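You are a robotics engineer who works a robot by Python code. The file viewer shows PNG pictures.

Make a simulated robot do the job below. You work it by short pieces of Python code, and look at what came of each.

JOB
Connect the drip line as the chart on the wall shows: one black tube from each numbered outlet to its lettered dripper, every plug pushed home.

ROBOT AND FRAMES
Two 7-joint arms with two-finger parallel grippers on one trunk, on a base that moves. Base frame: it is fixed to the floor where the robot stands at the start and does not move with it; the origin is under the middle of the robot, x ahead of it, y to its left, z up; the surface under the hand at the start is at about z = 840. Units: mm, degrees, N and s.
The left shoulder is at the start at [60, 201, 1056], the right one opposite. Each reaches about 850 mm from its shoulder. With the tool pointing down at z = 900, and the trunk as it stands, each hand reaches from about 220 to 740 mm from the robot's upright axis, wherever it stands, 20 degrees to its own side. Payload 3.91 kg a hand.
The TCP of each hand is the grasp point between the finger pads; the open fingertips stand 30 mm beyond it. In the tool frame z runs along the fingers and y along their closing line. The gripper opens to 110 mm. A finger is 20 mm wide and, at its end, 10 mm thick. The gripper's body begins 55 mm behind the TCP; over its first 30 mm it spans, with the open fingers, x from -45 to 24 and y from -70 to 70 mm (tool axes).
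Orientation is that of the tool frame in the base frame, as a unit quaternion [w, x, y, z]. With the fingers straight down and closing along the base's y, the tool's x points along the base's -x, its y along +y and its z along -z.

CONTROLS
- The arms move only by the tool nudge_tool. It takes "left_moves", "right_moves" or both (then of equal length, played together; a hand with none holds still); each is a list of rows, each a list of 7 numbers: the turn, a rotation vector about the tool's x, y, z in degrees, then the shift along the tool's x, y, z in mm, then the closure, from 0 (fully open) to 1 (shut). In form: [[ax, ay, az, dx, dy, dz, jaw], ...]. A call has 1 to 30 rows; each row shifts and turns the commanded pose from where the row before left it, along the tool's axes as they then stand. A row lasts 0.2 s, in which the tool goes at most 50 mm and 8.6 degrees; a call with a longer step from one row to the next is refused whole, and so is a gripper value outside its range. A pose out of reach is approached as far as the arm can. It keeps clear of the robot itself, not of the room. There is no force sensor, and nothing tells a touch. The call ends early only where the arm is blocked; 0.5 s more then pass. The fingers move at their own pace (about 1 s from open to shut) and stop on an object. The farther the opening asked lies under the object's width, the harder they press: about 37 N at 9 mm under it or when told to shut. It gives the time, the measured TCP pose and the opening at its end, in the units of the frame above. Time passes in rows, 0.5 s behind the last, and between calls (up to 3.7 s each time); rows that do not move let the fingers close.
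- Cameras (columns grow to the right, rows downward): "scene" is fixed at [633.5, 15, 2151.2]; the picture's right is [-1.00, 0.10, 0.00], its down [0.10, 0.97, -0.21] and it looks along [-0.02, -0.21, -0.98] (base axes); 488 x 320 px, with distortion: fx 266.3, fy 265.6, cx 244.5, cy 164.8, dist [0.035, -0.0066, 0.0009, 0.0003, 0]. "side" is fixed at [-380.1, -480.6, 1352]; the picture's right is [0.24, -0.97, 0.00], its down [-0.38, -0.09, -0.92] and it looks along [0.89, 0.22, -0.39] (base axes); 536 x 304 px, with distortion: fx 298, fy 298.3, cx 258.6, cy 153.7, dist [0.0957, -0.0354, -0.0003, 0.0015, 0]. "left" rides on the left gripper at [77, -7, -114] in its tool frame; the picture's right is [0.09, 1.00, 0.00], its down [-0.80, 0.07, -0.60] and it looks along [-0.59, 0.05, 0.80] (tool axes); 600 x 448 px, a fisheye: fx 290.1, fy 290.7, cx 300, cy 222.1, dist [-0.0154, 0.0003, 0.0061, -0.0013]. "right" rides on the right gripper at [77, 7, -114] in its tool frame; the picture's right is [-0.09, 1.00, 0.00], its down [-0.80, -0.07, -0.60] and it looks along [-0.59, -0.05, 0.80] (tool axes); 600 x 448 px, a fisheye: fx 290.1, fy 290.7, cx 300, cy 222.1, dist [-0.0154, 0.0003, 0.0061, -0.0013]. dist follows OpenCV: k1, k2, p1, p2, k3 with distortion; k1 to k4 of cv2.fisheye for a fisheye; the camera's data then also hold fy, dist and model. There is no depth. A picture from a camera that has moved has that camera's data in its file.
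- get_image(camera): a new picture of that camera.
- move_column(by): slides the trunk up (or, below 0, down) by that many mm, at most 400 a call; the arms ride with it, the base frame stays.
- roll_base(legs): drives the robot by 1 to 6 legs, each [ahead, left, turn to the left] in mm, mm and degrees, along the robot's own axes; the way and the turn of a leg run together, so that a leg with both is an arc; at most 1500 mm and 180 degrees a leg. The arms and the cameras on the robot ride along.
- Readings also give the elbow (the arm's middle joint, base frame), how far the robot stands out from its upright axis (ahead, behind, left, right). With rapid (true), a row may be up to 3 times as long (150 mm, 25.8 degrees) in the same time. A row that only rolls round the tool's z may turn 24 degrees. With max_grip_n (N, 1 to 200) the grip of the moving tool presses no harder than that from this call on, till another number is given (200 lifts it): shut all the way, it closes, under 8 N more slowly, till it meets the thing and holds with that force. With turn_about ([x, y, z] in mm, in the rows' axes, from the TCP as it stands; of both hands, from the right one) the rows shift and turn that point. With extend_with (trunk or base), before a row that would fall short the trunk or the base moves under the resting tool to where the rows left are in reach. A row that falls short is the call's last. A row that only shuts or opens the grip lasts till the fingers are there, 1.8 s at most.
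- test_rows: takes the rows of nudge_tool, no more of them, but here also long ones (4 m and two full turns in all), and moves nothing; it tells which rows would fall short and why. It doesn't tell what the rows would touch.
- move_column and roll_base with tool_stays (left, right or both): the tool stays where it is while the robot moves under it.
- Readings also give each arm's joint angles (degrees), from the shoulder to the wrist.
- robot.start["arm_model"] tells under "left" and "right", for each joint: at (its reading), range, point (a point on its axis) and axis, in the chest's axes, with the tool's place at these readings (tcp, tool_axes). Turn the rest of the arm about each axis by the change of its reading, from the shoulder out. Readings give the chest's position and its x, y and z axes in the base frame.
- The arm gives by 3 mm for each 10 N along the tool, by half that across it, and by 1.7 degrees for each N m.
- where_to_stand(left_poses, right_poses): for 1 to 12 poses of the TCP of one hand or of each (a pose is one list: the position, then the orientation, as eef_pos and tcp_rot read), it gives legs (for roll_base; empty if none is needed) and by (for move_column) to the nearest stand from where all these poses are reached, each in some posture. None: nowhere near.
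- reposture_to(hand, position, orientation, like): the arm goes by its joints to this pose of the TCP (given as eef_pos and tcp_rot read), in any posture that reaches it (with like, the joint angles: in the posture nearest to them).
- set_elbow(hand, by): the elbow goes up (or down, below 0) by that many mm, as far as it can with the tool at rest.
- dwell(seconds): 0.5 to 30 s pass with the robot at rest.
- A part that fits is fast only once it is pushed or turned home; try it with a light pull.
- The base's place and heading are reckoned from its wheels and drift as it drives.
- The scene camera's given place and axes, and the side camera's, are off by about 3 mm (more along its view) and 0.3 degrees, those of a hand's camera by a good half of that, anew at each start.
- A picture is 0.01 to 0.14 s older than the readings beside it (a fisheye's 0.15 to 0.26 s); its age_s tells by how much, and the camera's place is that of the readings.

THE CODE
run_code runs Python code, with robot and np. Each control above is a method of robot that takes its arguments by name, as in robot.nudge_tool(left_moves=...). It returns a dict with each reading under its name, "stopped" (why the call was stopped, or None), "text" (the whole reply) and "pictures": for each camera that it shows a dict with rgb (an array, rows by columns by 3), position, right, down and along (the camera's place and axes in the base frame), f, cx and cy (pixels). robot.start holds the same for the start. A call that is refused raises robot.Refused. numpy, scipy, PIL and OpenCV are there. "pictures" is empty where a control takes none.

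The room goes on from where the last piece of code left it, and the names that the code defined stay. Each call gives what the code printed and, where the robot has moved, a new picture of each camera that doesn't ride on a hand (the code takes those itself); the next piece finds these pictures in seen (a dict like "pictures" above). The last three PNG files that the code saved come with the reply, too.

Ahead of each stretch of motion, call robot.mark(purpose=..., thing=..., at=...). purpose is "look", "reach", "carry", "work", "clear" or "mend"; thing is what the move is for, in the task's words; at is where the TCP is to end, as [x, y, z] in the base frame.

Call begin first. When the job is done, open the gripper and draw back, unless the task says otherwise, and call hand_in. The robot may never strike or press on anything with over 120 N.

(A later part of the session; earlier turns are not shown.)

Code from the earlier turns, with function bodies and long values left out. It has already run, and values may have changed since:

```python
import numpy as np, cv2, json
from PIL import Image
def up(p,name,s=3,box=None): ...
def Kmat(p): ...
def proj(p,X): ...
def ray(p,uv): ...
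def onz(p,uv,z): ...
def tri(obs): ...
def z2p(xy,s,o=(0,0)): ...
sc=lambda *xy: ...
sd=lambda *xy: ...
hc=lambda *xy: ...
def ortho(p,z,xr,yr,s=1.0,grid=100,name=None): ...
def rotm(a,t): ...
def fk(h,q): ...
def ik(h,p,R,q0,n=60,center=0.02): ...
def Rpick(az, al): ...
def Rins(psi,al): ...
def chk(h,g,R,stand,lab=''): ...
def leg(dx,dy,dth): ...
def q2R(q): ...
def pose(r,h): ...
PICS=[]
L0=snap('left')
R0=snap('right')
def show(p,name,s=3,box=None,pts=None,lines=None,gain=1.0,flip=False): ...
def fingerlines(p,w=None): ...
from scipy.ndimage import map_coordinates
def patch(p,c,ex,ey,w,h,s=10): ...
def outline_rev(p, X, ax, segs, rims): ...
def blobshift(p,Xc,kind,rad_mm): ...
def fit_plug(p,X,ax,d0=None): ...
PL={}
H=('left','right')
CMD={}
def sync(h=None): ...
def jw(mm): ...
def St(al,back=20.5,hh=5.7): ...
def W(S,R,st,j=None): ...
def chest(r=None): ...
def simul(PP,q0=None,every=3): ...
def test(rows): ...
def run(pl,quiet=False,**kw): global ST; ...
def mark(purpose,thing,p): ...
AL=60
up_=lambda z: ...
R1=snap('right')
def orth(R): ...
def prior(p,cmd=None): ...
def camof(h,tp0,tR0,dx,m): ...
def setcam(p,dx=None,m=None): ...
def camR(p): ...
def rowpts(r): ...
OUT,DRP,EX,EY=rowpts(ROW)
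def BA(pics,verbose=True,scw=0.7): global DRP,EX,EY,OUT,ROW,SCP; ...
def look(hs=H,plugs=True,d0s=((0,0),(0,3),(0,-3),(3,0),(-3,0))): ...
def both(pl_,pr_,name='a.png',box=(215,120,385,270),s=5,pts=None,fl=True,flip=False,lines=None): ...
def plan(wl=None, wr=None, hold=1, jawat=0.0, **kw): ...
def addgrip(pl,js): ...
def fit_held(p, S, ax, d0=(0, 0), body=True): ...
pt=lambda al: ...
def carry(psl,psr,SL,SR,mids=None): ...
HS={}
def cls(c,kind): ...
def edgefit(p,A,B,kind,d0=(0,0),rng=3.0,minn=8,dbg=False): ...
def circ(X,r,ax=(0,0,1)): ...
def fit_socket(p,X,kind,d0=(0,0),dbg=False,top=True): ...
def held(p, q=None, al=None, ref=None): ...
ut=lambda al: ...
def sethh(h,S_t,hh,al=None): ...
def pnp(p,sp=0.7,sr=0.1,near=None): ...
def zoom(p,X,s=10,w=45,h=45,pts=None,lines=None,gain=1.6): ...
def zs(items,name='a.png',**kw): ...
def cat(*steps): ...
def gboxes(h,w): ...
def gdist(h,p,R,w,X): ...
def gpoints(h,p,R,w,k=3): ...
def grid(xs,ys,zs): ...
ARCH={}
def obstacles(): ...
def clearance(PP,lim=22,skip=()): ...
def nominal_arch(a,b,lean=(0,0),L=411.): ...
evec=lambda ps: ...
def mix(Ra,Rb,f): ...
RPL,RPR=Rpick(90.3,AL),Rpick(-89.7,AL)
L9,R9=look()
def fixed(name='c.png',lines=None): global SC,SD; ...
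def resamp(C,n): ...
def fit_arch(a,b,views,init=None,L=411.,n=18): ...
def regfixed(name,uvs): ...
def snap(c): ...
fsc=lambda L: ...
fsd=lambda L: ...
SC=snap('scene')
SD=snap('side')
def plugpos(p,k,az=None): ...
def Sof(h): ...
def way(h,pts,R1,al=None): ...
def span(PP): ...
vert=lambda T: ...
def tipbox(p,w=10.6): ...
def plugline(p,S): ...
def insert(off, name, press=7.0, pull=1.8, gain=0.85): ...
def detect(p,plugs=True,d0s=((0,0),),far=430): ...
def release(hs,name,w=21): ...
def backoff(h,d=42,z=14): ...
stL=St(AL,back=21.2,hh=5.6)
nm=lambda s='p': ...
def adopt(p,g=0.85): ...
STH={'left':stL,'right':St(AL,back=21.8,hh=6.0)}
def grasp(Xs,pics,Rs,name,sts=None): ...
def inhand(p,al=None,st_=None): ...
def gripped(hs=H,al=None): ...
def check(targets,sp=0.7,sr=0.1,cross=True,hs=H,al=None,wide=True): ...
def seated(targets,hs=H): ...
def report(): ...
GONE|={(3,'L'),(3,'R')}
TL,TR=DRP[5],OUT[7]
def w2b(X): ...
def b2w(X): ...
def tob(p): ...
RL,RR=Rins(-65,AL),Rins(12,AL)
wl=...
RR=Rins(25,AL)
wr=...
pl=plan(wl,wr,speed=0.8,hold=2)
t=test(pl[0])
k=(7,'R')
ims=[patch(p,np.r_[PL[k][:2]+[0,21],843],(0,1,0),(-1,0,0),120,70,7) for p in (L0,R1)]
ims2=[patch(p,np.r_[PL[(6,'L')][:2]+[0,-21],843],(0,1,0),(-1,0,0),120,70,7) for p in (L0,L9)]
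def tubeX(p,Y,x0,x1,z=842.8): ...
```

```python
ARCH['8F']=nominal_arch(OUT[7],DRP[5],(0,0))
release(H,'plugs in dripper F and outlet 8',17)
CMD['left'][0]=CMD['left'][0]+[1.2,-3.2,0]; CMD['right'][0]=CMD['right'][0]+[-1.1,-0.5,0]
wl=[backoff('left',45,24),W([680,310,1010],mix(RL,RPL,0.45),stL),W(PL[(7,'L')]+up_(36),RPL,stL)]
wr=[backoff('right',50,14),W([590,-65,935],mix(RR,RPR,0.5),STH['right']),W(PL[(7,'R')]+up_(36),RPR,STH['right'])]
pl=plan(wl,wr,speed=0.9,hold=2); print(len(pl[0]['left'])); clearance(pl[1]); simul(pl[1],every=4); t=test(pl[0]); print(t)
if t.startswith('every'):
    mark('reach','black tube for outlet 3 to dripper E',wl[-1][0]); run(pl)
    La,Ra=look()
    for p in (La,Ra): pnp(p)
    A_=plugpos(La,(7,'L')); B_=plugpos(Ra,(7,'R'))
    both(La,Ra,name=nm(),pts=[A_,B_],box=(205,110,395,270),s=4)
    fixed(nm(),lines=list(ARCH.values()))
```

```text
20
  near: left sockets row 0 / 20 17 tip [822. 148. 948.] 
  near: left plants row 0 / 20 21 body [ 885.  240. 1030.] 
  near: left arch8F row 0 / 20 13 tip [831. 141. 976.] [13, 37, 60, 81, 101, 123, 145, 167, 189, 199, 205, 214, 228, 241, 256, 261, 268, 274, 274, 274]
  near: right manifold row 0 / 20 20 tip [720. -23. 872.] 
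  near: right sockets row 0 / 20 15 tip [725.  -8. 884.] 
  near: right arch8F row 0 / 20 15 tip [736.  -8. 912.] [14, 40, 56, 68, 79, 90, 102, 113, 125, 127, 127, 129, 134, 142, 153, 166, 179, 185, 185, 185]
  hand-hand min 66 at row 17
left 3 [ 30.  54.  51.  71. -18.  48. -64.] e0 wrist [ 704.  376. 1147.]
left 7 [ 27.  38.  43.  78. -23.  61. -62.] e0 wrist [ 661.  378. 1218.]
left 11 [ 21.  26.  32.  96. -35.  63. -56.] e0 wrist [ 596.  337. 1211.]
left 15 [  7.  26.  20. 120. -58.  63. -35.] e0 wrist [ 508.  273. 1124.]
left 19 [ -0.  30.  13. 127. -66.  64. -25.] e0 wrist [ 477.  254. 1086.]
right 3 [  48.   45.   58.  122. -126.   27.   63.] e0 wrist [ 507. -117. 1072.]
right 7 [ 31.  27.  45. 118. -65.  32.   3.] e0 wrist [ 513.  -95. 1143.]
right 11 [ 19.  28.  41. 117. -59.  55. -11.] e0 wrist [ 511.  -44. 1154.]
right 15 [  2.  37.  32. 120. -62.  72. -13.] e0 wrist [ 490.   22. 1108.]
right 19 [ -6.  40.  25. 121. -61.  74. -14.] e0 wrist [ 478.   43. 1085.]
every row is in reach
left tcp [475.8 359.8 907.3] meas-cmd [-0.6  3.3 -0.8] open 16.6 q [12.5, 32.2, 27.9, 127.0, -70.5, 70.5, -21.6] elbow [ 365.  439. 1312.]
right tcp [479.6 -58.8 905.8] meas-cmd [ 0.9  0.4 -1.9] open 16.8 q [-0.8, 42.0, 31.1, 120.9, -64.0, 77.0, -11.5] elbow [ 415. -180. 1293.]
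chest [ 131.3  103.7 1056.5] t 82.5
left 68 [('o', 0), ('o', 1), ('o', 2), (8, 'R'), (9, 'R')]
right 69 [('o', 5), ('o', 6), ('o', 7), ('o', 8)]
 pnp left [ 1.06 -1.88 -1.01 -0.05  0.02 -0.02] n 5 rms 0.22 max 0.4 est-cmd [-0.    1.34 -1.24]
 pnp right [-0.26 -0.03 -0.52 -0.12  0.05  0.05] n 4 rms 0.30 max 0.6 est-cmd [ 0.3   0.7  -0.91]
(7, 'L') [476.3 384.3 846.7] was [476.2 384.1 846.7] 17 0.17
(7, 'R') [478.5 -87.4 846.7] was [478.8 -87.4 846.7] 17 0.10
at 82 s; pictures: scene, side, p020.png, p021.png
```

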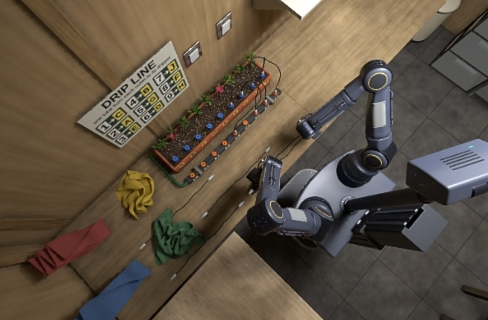

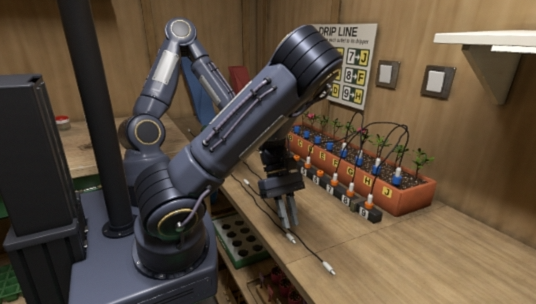

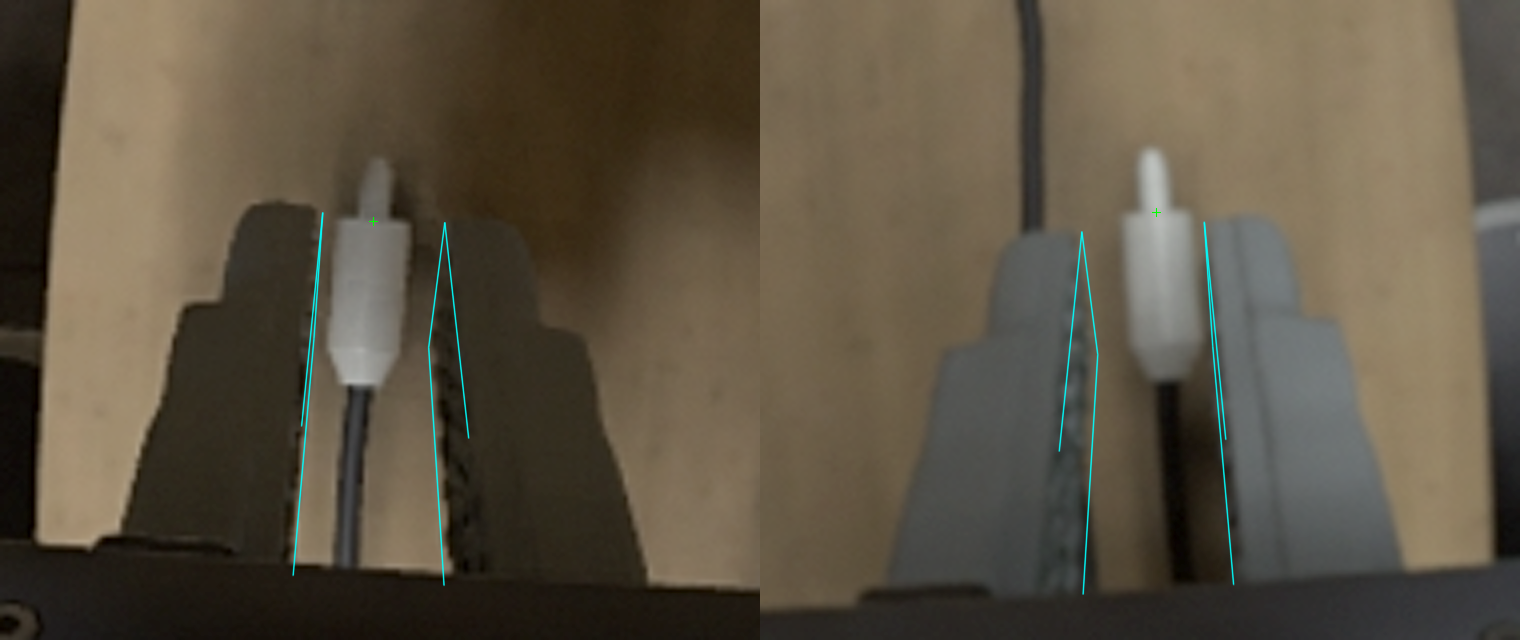

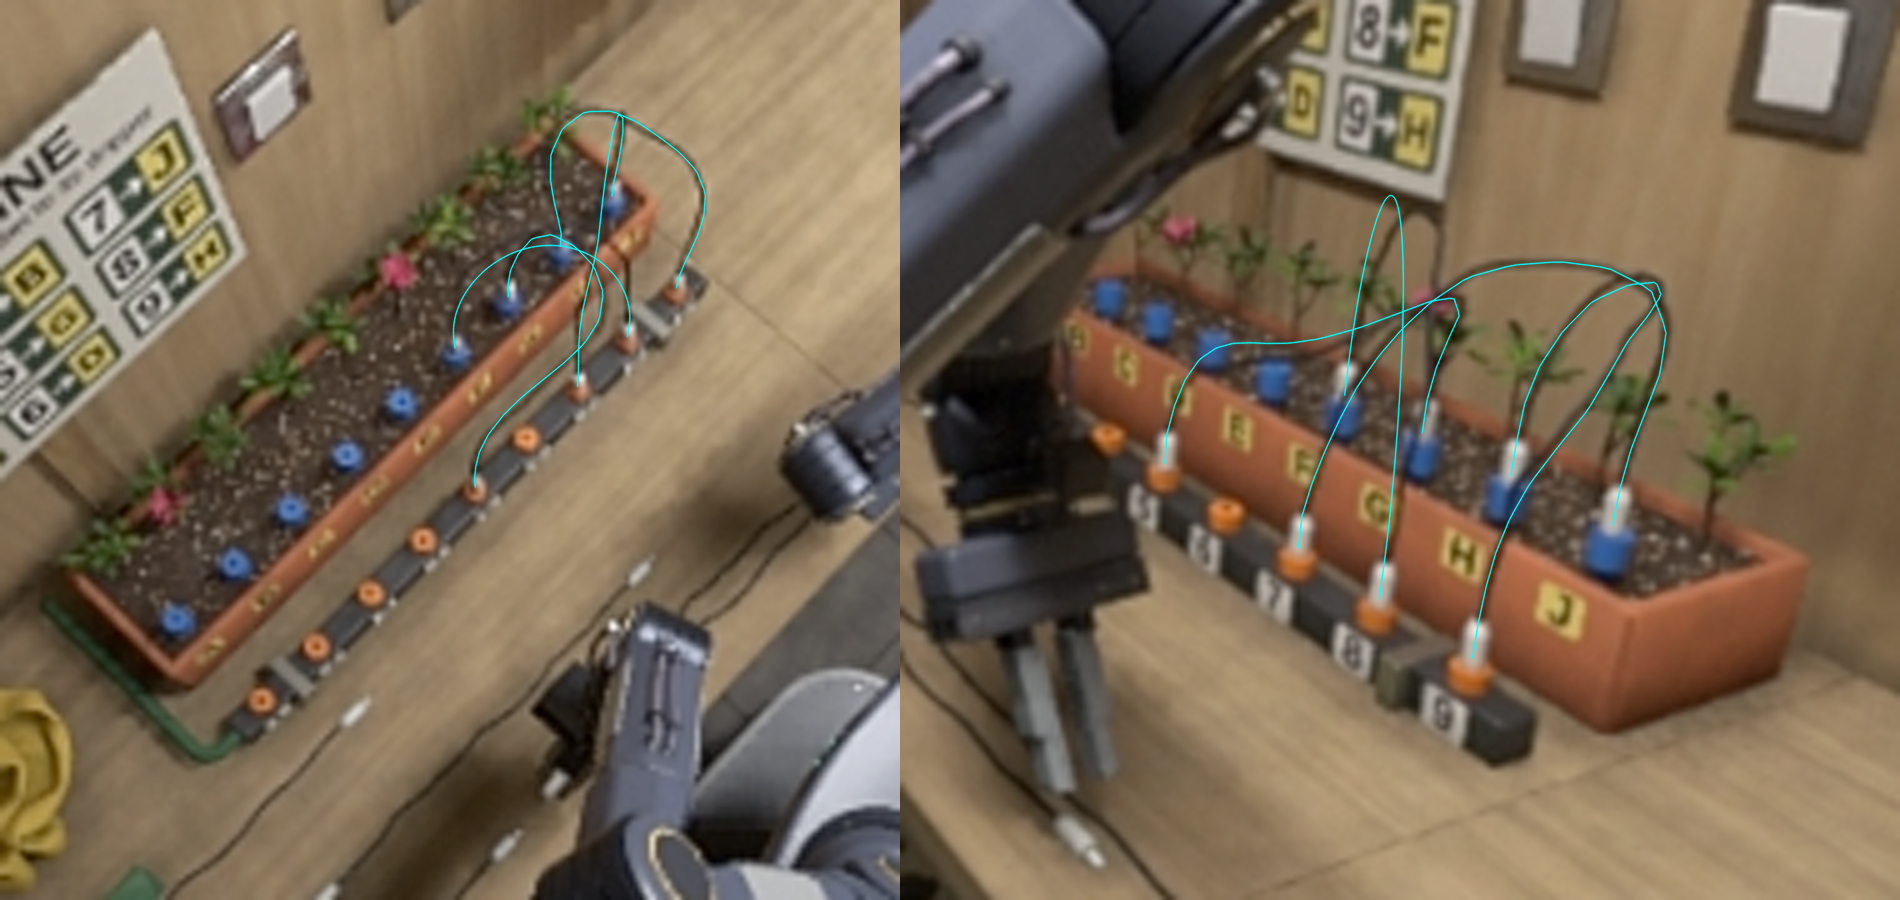

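```python
ARCH['8F']=fit_arch(OUT[7],DRP[5],[(SC,fsc([(627,300),(628,260),(610,232)])),(SD,fsd([(1362,320),(1385,255),(1410,218),(1435,228),(1438,270),(1420,350),(1400,450),(1392,520)]))],ARCH['8F'])
grasp({'left':A_,'right':B_+[-0.7,0,0]},[La,Ra],{'left':RPL,'right':RPR},'plugs of the black tube for outlet 3 to dripper E')
GONE|={(7,'L'),(7,'R')}
La,Ra=gripped()
adopt(La,0.5); adopt(Ra,0.5)
RL,RR=Rins(-60,AL),Rins(18,AL); TL,TR=DRP[4],OUT[2]
wl=way('left',[(Sof('left')+[10,-20,55],0.04),([670,320,1010],0.55),([808,272,1020],0.97),(TL+[-4,10,36],1),(TL+up_(16),1)],RL)
wr=way('right',[(Sof('right')+[5,10,55],0.04),([550,20,965],0.55),([620,170,965],0.95),([652,255,945],1),([660,270,935],1)],RR)
pl=plan(wl,wr,speed=0.8,hold=2); print(len(pl[0]['left'])); clearance(pl[1]); simul(pl[1],every=4); t=test(pl[0]); print(t); span(pl[1])
```

```text
left tcp [474.7 357.4 873. ] meas-cmd [-1.7  0.7  0.9] open 10.4 q [12.0, 38.5, 24.6, 127.5, -76.4, 68.0, -15.3] elbow [ 396.  437. 1292.]
right tcp [478.2 -57.8 871.4] meas-cmd [ 0.5  1.5 -0.3] open 10.6 q [-1.1, 47.4, 27.7, 121.3, -68.8, 73.7, -7.1] elbow [ 438. -171. 1272.]
chest [ 131.3  103.9 1056.5] t 84.7
left 72 [(8, 'R'), (9, 'R')]
right 73 [('o', 5), ('o', 6)]
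 pnp left [ 0.24 -1.21 -1.15 -0.03  0.06 -0.07] n 2 rms 0.13 max 0.2 est-cmd [-1.88 -0.32 -1.02]
left in hand [11.8 -0.2 35.6] hh seen 6.6 back 21.7 17
 pnp right [-0.17 -0.23 -1.18 -0.06  0.08 -0.01] n 2 rms 0.27 max 0.4 est-cmd [ 0.22  0.49 -1.01]
right in hand [12.3 -0.2 35.9] hh seen 7.0 back 22.3 17
24
  near: left sockets row 21 / 24 20 tip [820. 216. 948.] 
  hand-hand min 60 at row 1
left 3 [ 12.  25.  29. 117. -56.  66. -35.] e0 wrist [ 514.  271. 1147.]
left 7 [ 19.  24.  31. 100. -36.  61. -53.] e0 wrist [ 579.  332. 1210.]
left 11 [ 25.  30.  34.  83. -18.  60. -64.] e0 wrist [ 636.  390. 1235.]
left 15 [ 30.  42.  39.  71.  -4.  53. -71.] e0 wrist [ 684.  431. 1192.]
left 19 [ 29.  55.  43.  65.   3.  44. -76.] e0 wrist [ 722.  412. 1127.]
left 23 [ 27.  59.  42.  65.   3.  40. -77.] e0 wrist [ 730.  391. 1094.]
right 3 [ -3.  32.  30. 120. -57.  69. -11.] e0 wrist [ 481.   33. 1135.]
right 7 [ -2.  23.  29. 120. -52.  53.  -1.] e0 wrist [ 473.   13. 1175.]
right 11 [ -8.  19.  23. 123. -60.  35.  25.] e0 wrist [ 455.   13. 1182.]
right 15 [ -25.   29.   13.  123. -108.   30.   94.] e0 wrist [ 441.   67. 1139.]
right 19 [ -29.   50.   20.  110. -126.   50.  123.] e0 wrist [ 453.  170. 1085.]
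right 23 [ -31.   58.   20.  101. -126.   52.  123.] e0 wrist [ 467.  208. 1066.]
every row is in reach
span [407 392 376 362 349 337 326 316 307 300 293 278 263 249 238 229 222 218 198 183 181 182 182 182]
at 85 s; pictures: scene, side, p022.png
```

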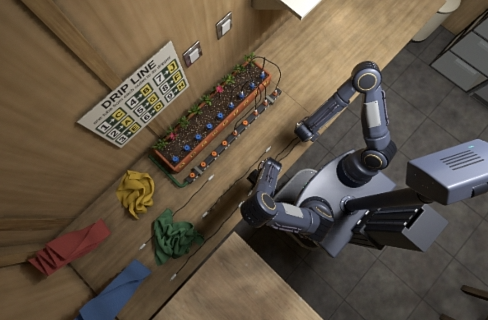

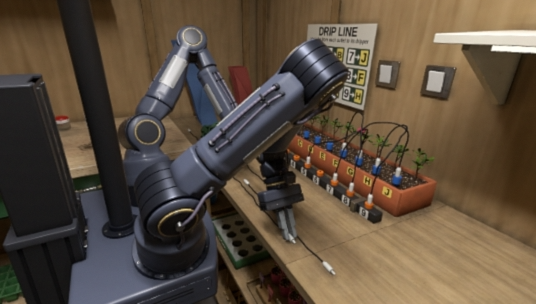

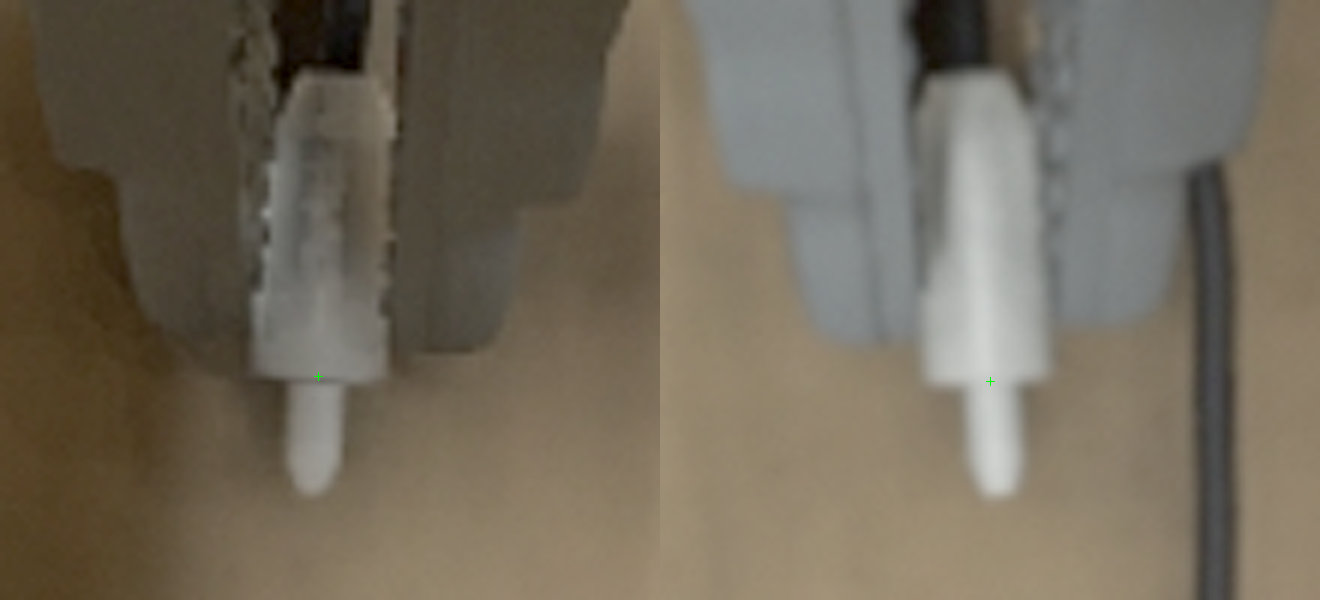

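```python
mark('carry','black tube to dripper E',wl[-1][0]); run(pl)
ps,off=check({'left':TL}); fixed(nm())
```

```text
left tcp [818.3 238.1 990.6] meas-cmd [-0.2  0.7 -1.1] open 10.4 q [31.7, 62.6, 53.6, 65.1, -13.3, 40.9, -67.9] elbow [ 442.  506. 1148.]
right tcp [636.4 262.9 964.4] meas-cmd [0.3 0.4 0.8] open 10.6 q [-23.4, 60.4, 30.6, 101.9, -129.0, 58.3, 117.2] elbow [ 460.  -44. 1250.]
chest [ 130.5  105.2 1056.2] t 90.2
left 74 []
right 75 [('o', 0), ('o', 1), ('o', 2), ('o', 3), ('o', 4), ('o', 5), ('o', 6), ('d', 1), ('d', 5), ('d', 6), ('d', 7), (9, 'R')]
 pnp left [0. 0. 0. 0. 0. 0.] n 0 rms 0.00 max 0.0 est-cmd [-0.32  0.71 -0.48]
 pnp right [-0.8   0.47 -0.17  0.01  0.01  0.13] n 12 rms 0.43 max 1.0 est-cmd [-0.68  0.6   0.52]
   left in tool [11.8 -0.2 35.6] was [11.8 -0.2 35.6]
left shoulder - socket [-0.5  0.8 15.4]
at 90 s; pictures: scene, side, p023.png, p024.png, p025.png
```

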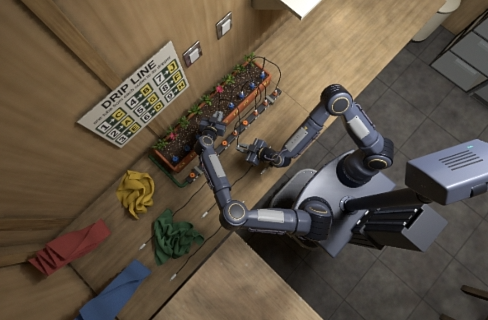

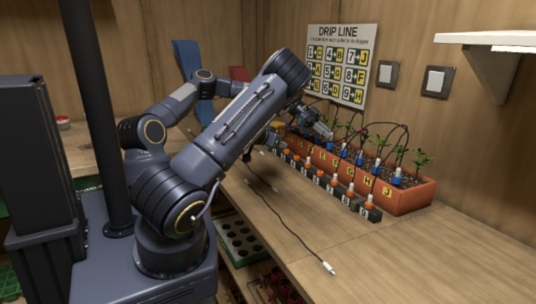

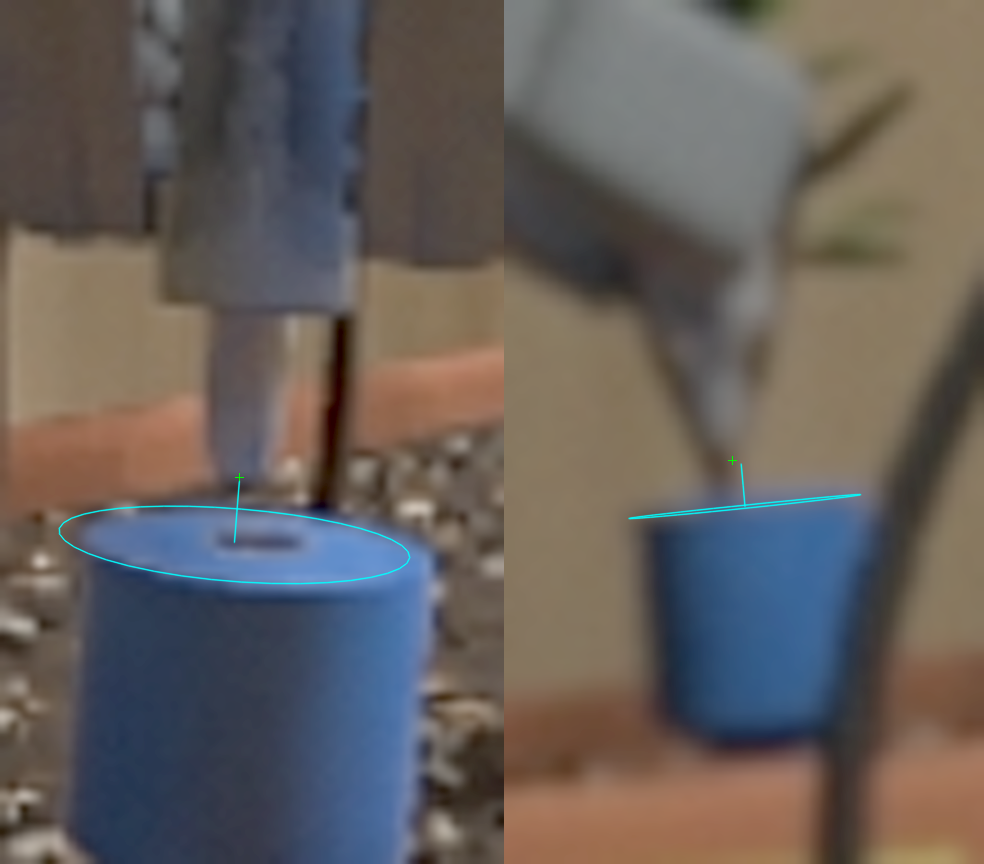

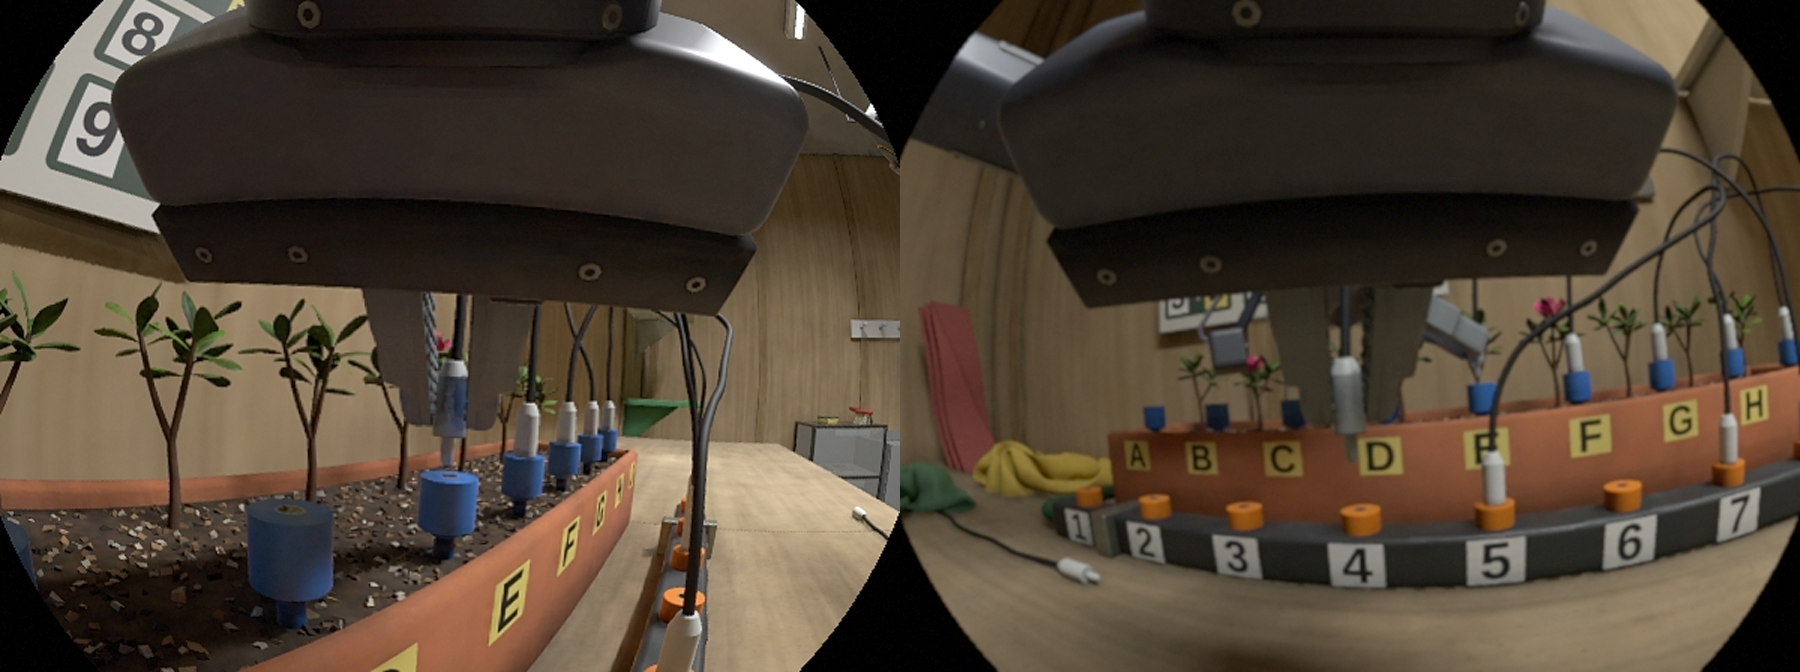

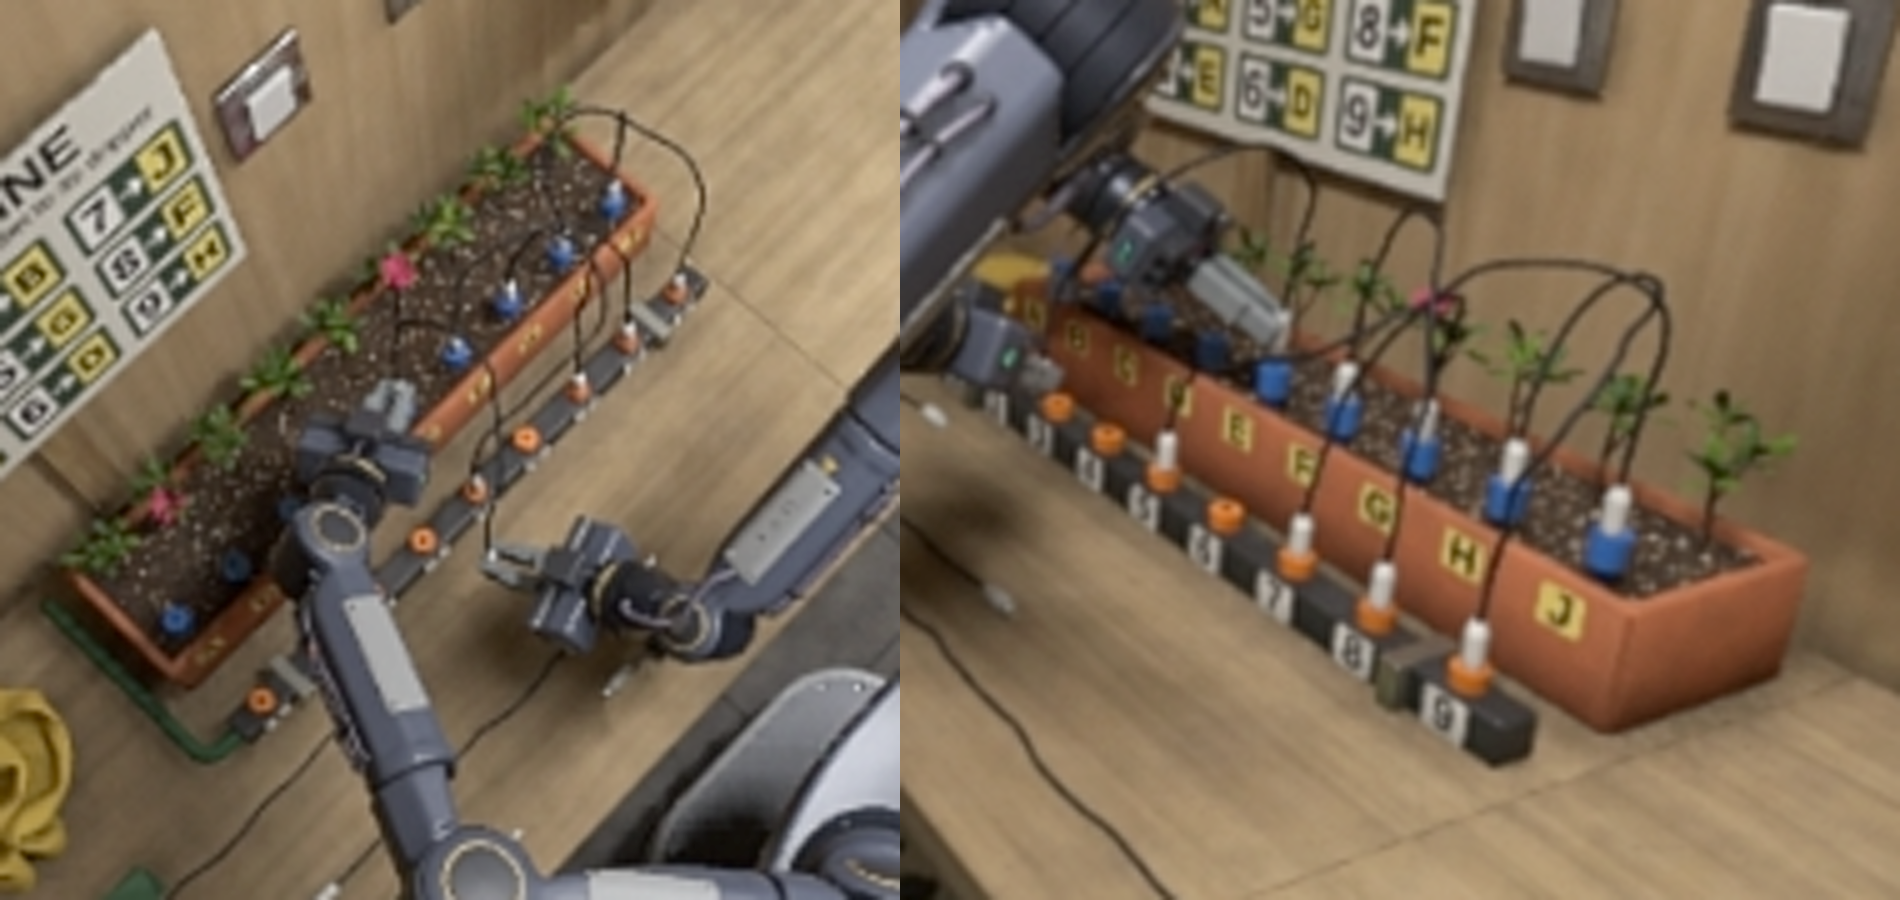

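```python
insert({'left':np.array([0.75,1.7,15.1])},'push plug home in dripper E, then a light pull',gain=0.92)
ps=seated({'left':TL})
fit_socket(PICS[74],DRP[4],'b',(-3,0),dbg=True);
```

```text
left tcp [816.6 236.4 974.9] meas-cmd [-1.2  0.5 -3.5] open 10.4 q [32.4, 63.8, 53.3, 66.4, -13.5, 38.9, -68.9] elbow [ 445.  508. 1140.]
right tcp [636.8 262.6 965.4] meas-cmd [0.7 0.1 1.8] open 10.6 q [-23.4, 60.3, 30.6, 101.9, -128.9, 58.2, 117.1] elbow [ 458.  -49. 1251.]
chest [ 130.9  105.3 1056. ] t 92.7
left 78 []
right 79 [('o', 0), ('o', 1), ('o', 2), ('o', 3), ('o', 4), ('o', 5), ('o', 6), ('d', 1), ('d', 5), ('d', 6), ('d', 7), (9, 'R')]
 pnp left [0. 0. 0. 0. 0. 0.] n 0 rms 0.00 max 0.0 est-cmd [-0.71  1.05 -2.72]
 pnp right [-0.6  -0.09  0.63  0.07  0.02  0.18] n 12 rms 0.39 max 1.1 est-cmd [-0.41 -0.43  1.55]
left shoulder (if not slipped) - socket [-1.4 -0.4 -0.1]
................................. [ 1.5 -0.1 -0.  -0.5  0.4 -0.3 -0.  -0.7  0.5 -0.8  0.7  0.6 -0.6  1.6 -0.4 -0.5 -0.1 -0.2 -0.  -0.3 -0.3  0.4 -0.3  0.1  1.6  2.   1.5  0.5  0.7  2.1  0.9
 -0.  -0.5]
................................. [ 1.6  0.1 -0.4 -0.1 -0.2  0.2  0.  -0.2  0.1 -0.5  0.5  0.4 -0.3 -0.3 -0.1 -0.1  0.3  0.6  0.9  0.1  0.1  1.   0.2 -0.5  1.   1.5  0.9  0.1  0.3  1.7  0.3
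 -0.  -0.4]
................................. [ 0.9 -0.1 -0.4 -0.  -0.3  0.1  0.1 -0.2  0.1 -0.5  0.5  0.1 -0.3 -0.3 -0.  -0.1  0.3  0.5  0.9  0.1  0.1  1.1  0.2 -0.6  0.9  1.4  0.8 -0.1  0.   1.6  0.2
 -0.1 -0.7]
................................. [ 1.   0.  -0.5  0.1 -0.3  0.2  0.2 -0.1 -0.  -0.4  0.4  0.2 -0.4 -0.3 -0.  -0.1  0.3  0.6  0.9  0.1  0.1  1.1  0.3 -0.6  0.9  1.3  0.7 -0.1  0.   1.7  0.2
 -0.  -0.7]
{'d': array([-3.5, -0.7]), 'grow': np.float64(0.12109245293132227), 'n': 33, 'N': 33, 'rms': 0.5537555226618986, 'info': np.float64(13.971175038310244)}
at 93 s; pictures: scene, side, p026.png
```

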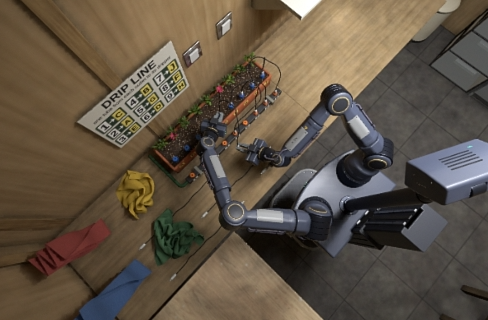

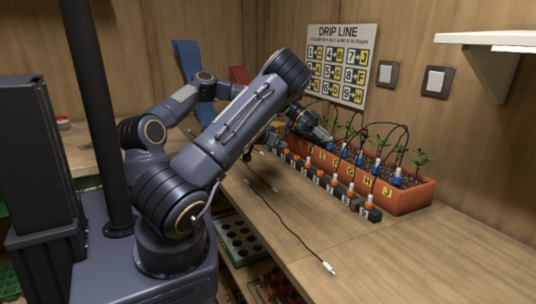

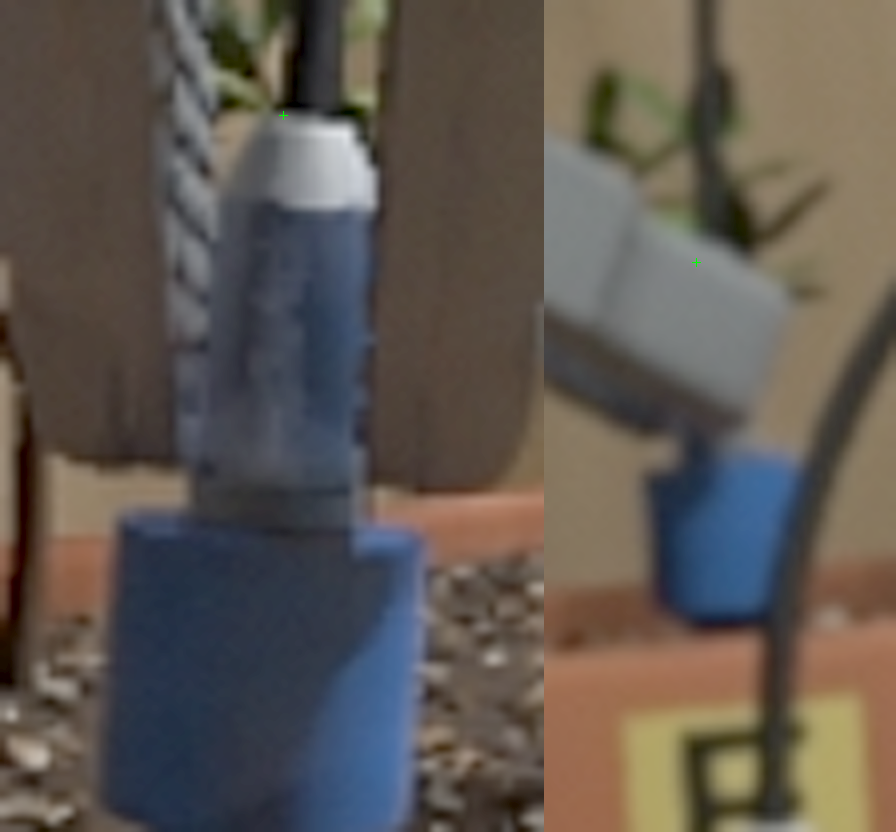

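```python
def fit_socket(p,X,kind,d0=(0,0),dbg=False,top=True):
    X=np.array(X,float); hh=12.2 if kind=='o' else 20.3
    A,B=outline_rev(p,X,(0,0,1),[(-hh+2,-2,11,6)],([(0.1,11,1,11,70)] if top else [])+[(-hh+0.1,11,-1,10,65)])
    r=edgefit(p,A,B,kind,d0,dbg=dbg)
    lim=0.65 if (kind=='b' and p['cam']=='left' and np.linalg.norm(X-p['position'])<240) else 0.42
    if r is None or r['n']<0.52*r['N'] or r['info']<2.5 or r['rms']>lim or abs(r['grow'])>0.8: return None
    r['uv']=proj(p,X)[0]+r['d']; return r
adopt(ps['right'],0.5)
release(['left'],'plug in dripper E',18)
CMD['left'][0]=CMD['left'][0]+[0.7,1.5,0]
wl=[backoff('left',45,16),W([765,375,1015],Rins(-60,AL),stL),W([720,480,1000],Rins(-60,AL),stL),None]
RR=Rins(18,AL)
wr=[None,W([668,287,935],RR,HS['right']),W(TR+[-12,-8,32],RR,HS['right']),W(TR+up_(16),RR,HS['right'])]
pl=plan(wl,wr,speed=0.7,hold=2); print(len(pl[0]['left'])); clearance(pl[1]); simul(pl[1],every=6); t=test(pl[0]); print(t)
if t.startswith('every'):
    mark('carry','plug of the black tube to outlet 3',wr[-1][0]); run(pl)
    ps,off=check({'right':TR}); fixed(nm())
```

```text
14
  near: left sockets row 0 / 14 13 tip [822. 222. 948.] 
  near: right sockets row 11 / 14 21 tip [731. 353. 884.] 
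  hand-hand min 55 at row 0
left 5 [ 49.  53.  58.  69.  -6.  54. -77.] e0 wrist [ 671.  529. 1136.]
left 11 [ 61.  51.  58.  62.  -0.  69. -88.] e0 wrist [ 619.  656. 1130.]
left 13 [ 61.  51.  57.  62.   1.  69. -88.] e0 wrist [ 619.  656. 1130.]
right 5 [ -27.   61.   27.   98. -127.   55.  117.] e0 wrist [ 474.  222. 1066.]
right 11 [ -35.   76.   20.   70. -119.   45.  108.] e0 wrist [ 542.  302. 1031.]
right 13 [ -36.   75.   17.   70. -118.   44.  108.] e0 wrist [ 542.  302. 1031.]
every row is in reach
left tcp [ 707.3  501.1 1026.2] meas-cmd [-0.1 -0.9 -1.3] open 17.7 q [63.6, 53.8, 65.0, 62.4, -7.4, 69.2, -83.7] elbow [ 307.  604. 1160.]
right tcp [712.  357.6 928.6] meas-cmd [1.4 1.3 0.1] open 10.6 q [-30.2, 77.8, 28.1, 70.3, -124.1, 50.1, 104.2] elbow [ 472.   34. 1181.]
chest [ 130.8  105.9 1056. ] t 97.1
left 80 [('o', 2), ('d', 0), ('d', 1), ('d', 2), (6, 'L')]
right 81 [('o', 0), ('o', 1), ('o', 2), ('o', 3), ('o', 4), ('d', 0), ('d', 1), ('d', 3), ('d', 4), ('d', 5)]
 pnp left [-0.14  1.63  1.02 -0.   -0.02 -0.06] n 5 rms 0.33 max 0.8 est-cmd [0.26 1.23 0.48]
 pnp right [-0.55  0.87  0.03 -0.01  0.01  0.13] n 10 rms 0.26 max 0.6 est-cmd [0.26 1.69 0.39]
   right in tool [12.3 -0.2 35.9] was [12.3 -0.2 35.9]
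right shoulder - socket [ 0.3  1.8 16.4]
at 97 s; pictures: scene, side, p027.png, p028.png, p029.png
```

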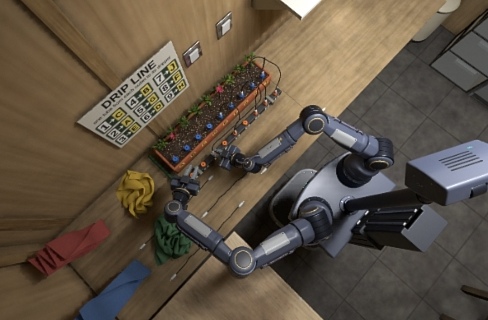

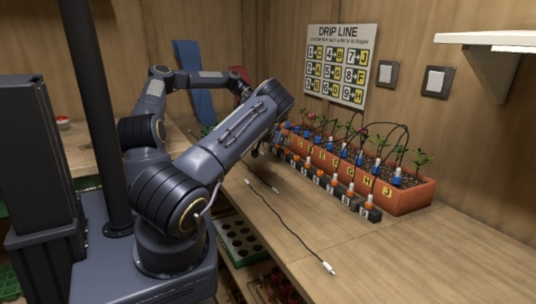

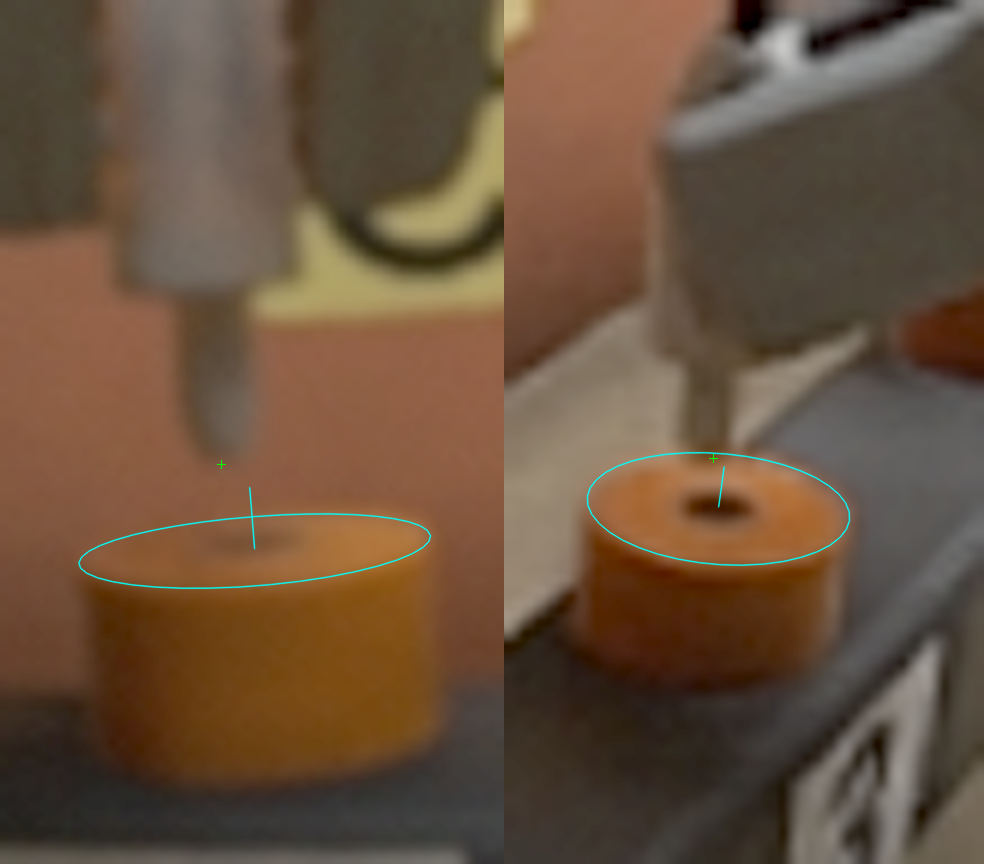

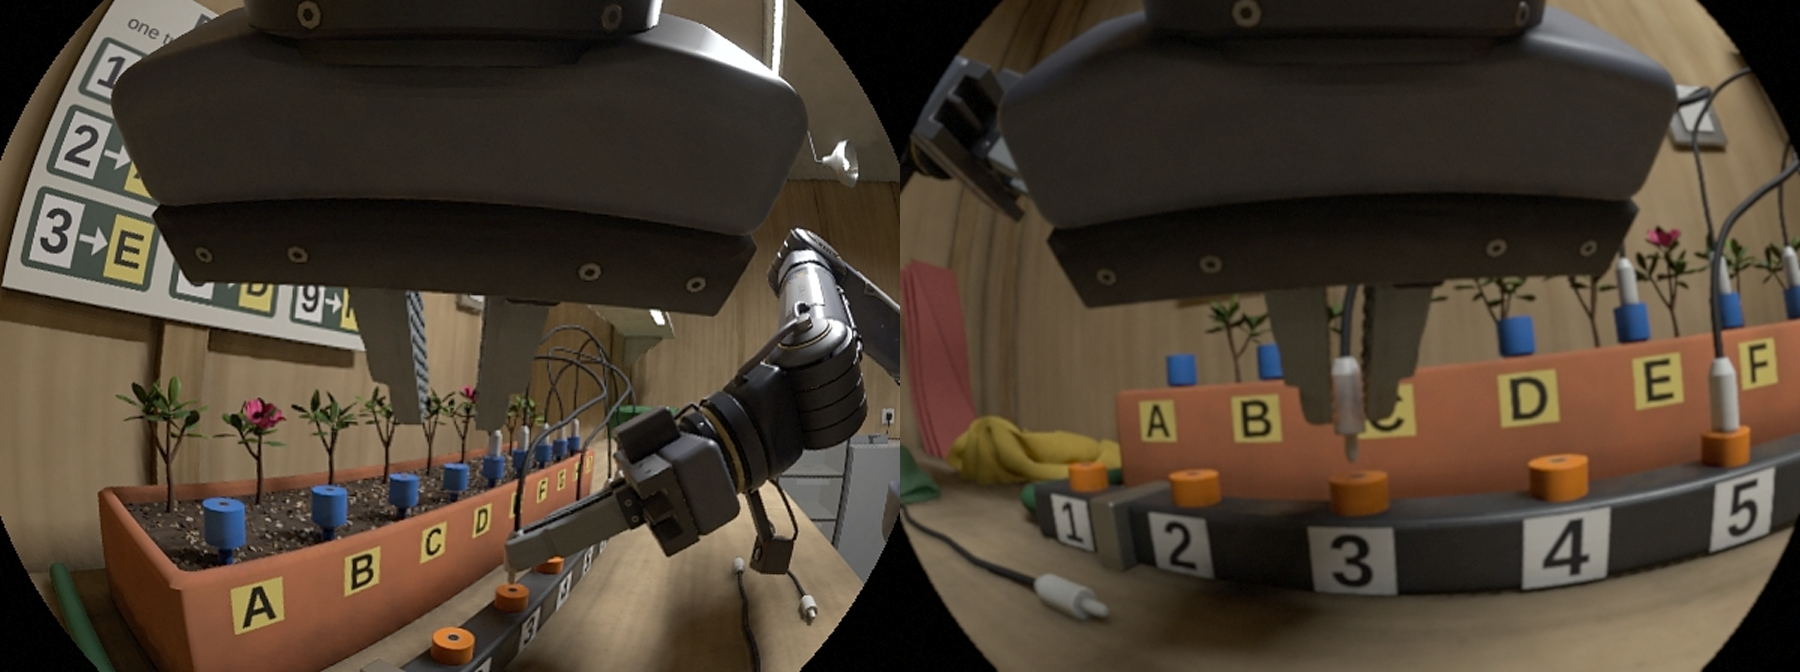

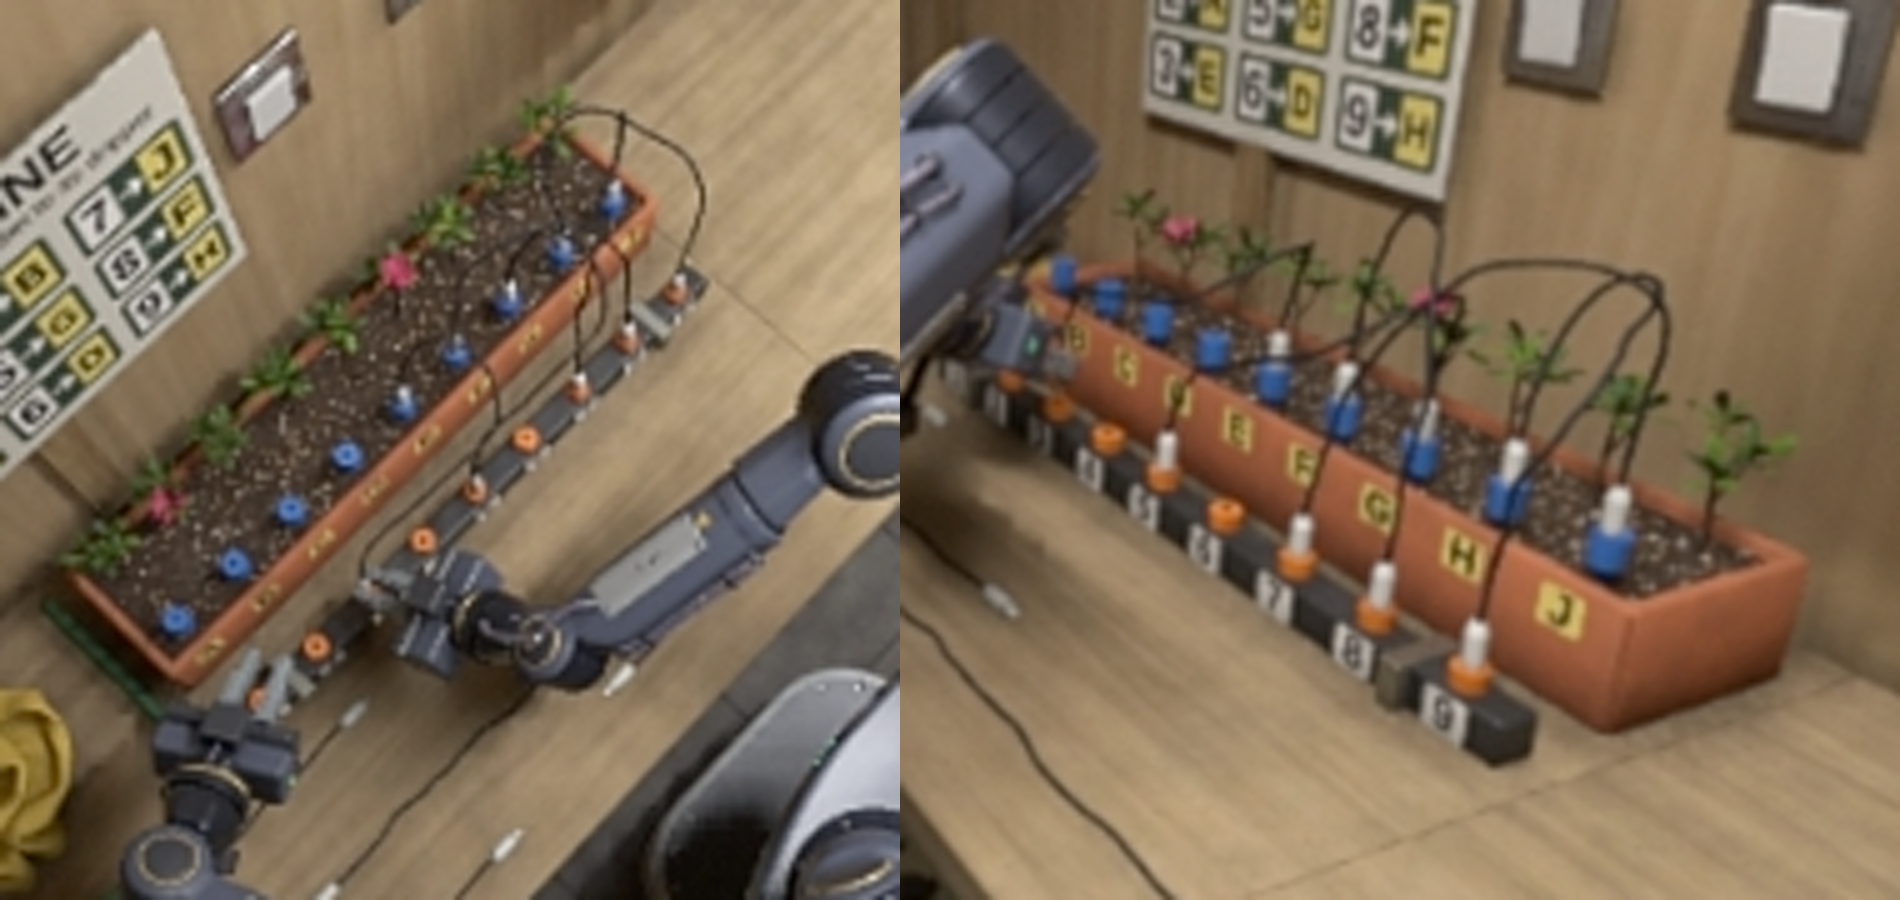

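```python
insert({'right':np.array([0.7,2.1,16.3])},'push plug home in outlet 3, then a light pull',gain=0.92)
ps=seated({'right':TR})
init=ARCH['5G']+(OUT[2]-OUT[4])
ARCH['3E']=fit_arch(OUT[2],DRP[4],[(SC,fsc([(405,365),(430,345),(465,350),(492,375),(498,415),(480,448),(440,480),(395,520),(368,552)])),(SD,fsd([(1287,310),(1305,265),(1305,247),(1260,262),(1210,288),(1150,305),(1100,305)]))],init)
print(ARCH['3E'][::5])
```

```text
left tcp [ 707.8  501.3 1026.1] meas-cmd [ 0.5 -0.7 -1.4] open 17.7 q [63.5, 53.8, 65.0, 62.4, -7.4, 69.2, -83.7] elbow [ 311.  599. 1161.]
right tcp [710.3 356.2 911.7] meas-cmd [ 0.4  1.9 -2.3] open 10.6 q [-29.8, 79.0, 27.3, 70.9, -126.0, 49.7, 106.4] elbow [ 475.   36. 1175.]
chest [ 131.9  104.9 1055. ] t 99.7
left 84 [('o', 2), ('d', 0), ('d', 1), ('d', 3), (6, 'L')]
right 85 [('o', 0), ('o', 1), ('o', 2), ('o', 3), ('o', 4), ('d', 0), ('d', 1), ('d', 3), ('d', 4), ('d', 5)]
 pnp left [ 0.02  1.75  0.95  0.04  0.03 -0.06] n 5 rms 0.36 max 0.8 est-cmd [0.79 1.48 0.36]
 pnp right [ 0.02 -0.42  0.77  0.02  0.5   0.24] n 10 rms 0.27 max 0.8 est-cmd [ 0.53  1.66 -1.37]
right shoulder (if not slipped) - socket [-0.5  0.  -0.1]
[[ 734.4  363.8  888.3]
 [ 737.2  358.1  929.2]
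 [ 741.9  344.   955.1]
 [ 741.3  322.3  975.4]
 [ 738.2  295.9  989.1]
 [ 733.7  267.8  998.3]
 [ 728.3  239.4 1006.3]
 [ 725.4  211.5 1016.5]
 [ 731.9  186.4 1030.4]
 [ 750.6  169.8 1045.5]
 [ 777.8  165.7 1055.2]
 [ 806.3  172.4 1053.3]
 [ 822.9  187.6 1034.1]
 [ 830.   202.8 1009.5]
 [ 830.9  213.8  981.9]]
at 100 s; pictures: scene, side, p030.png
```

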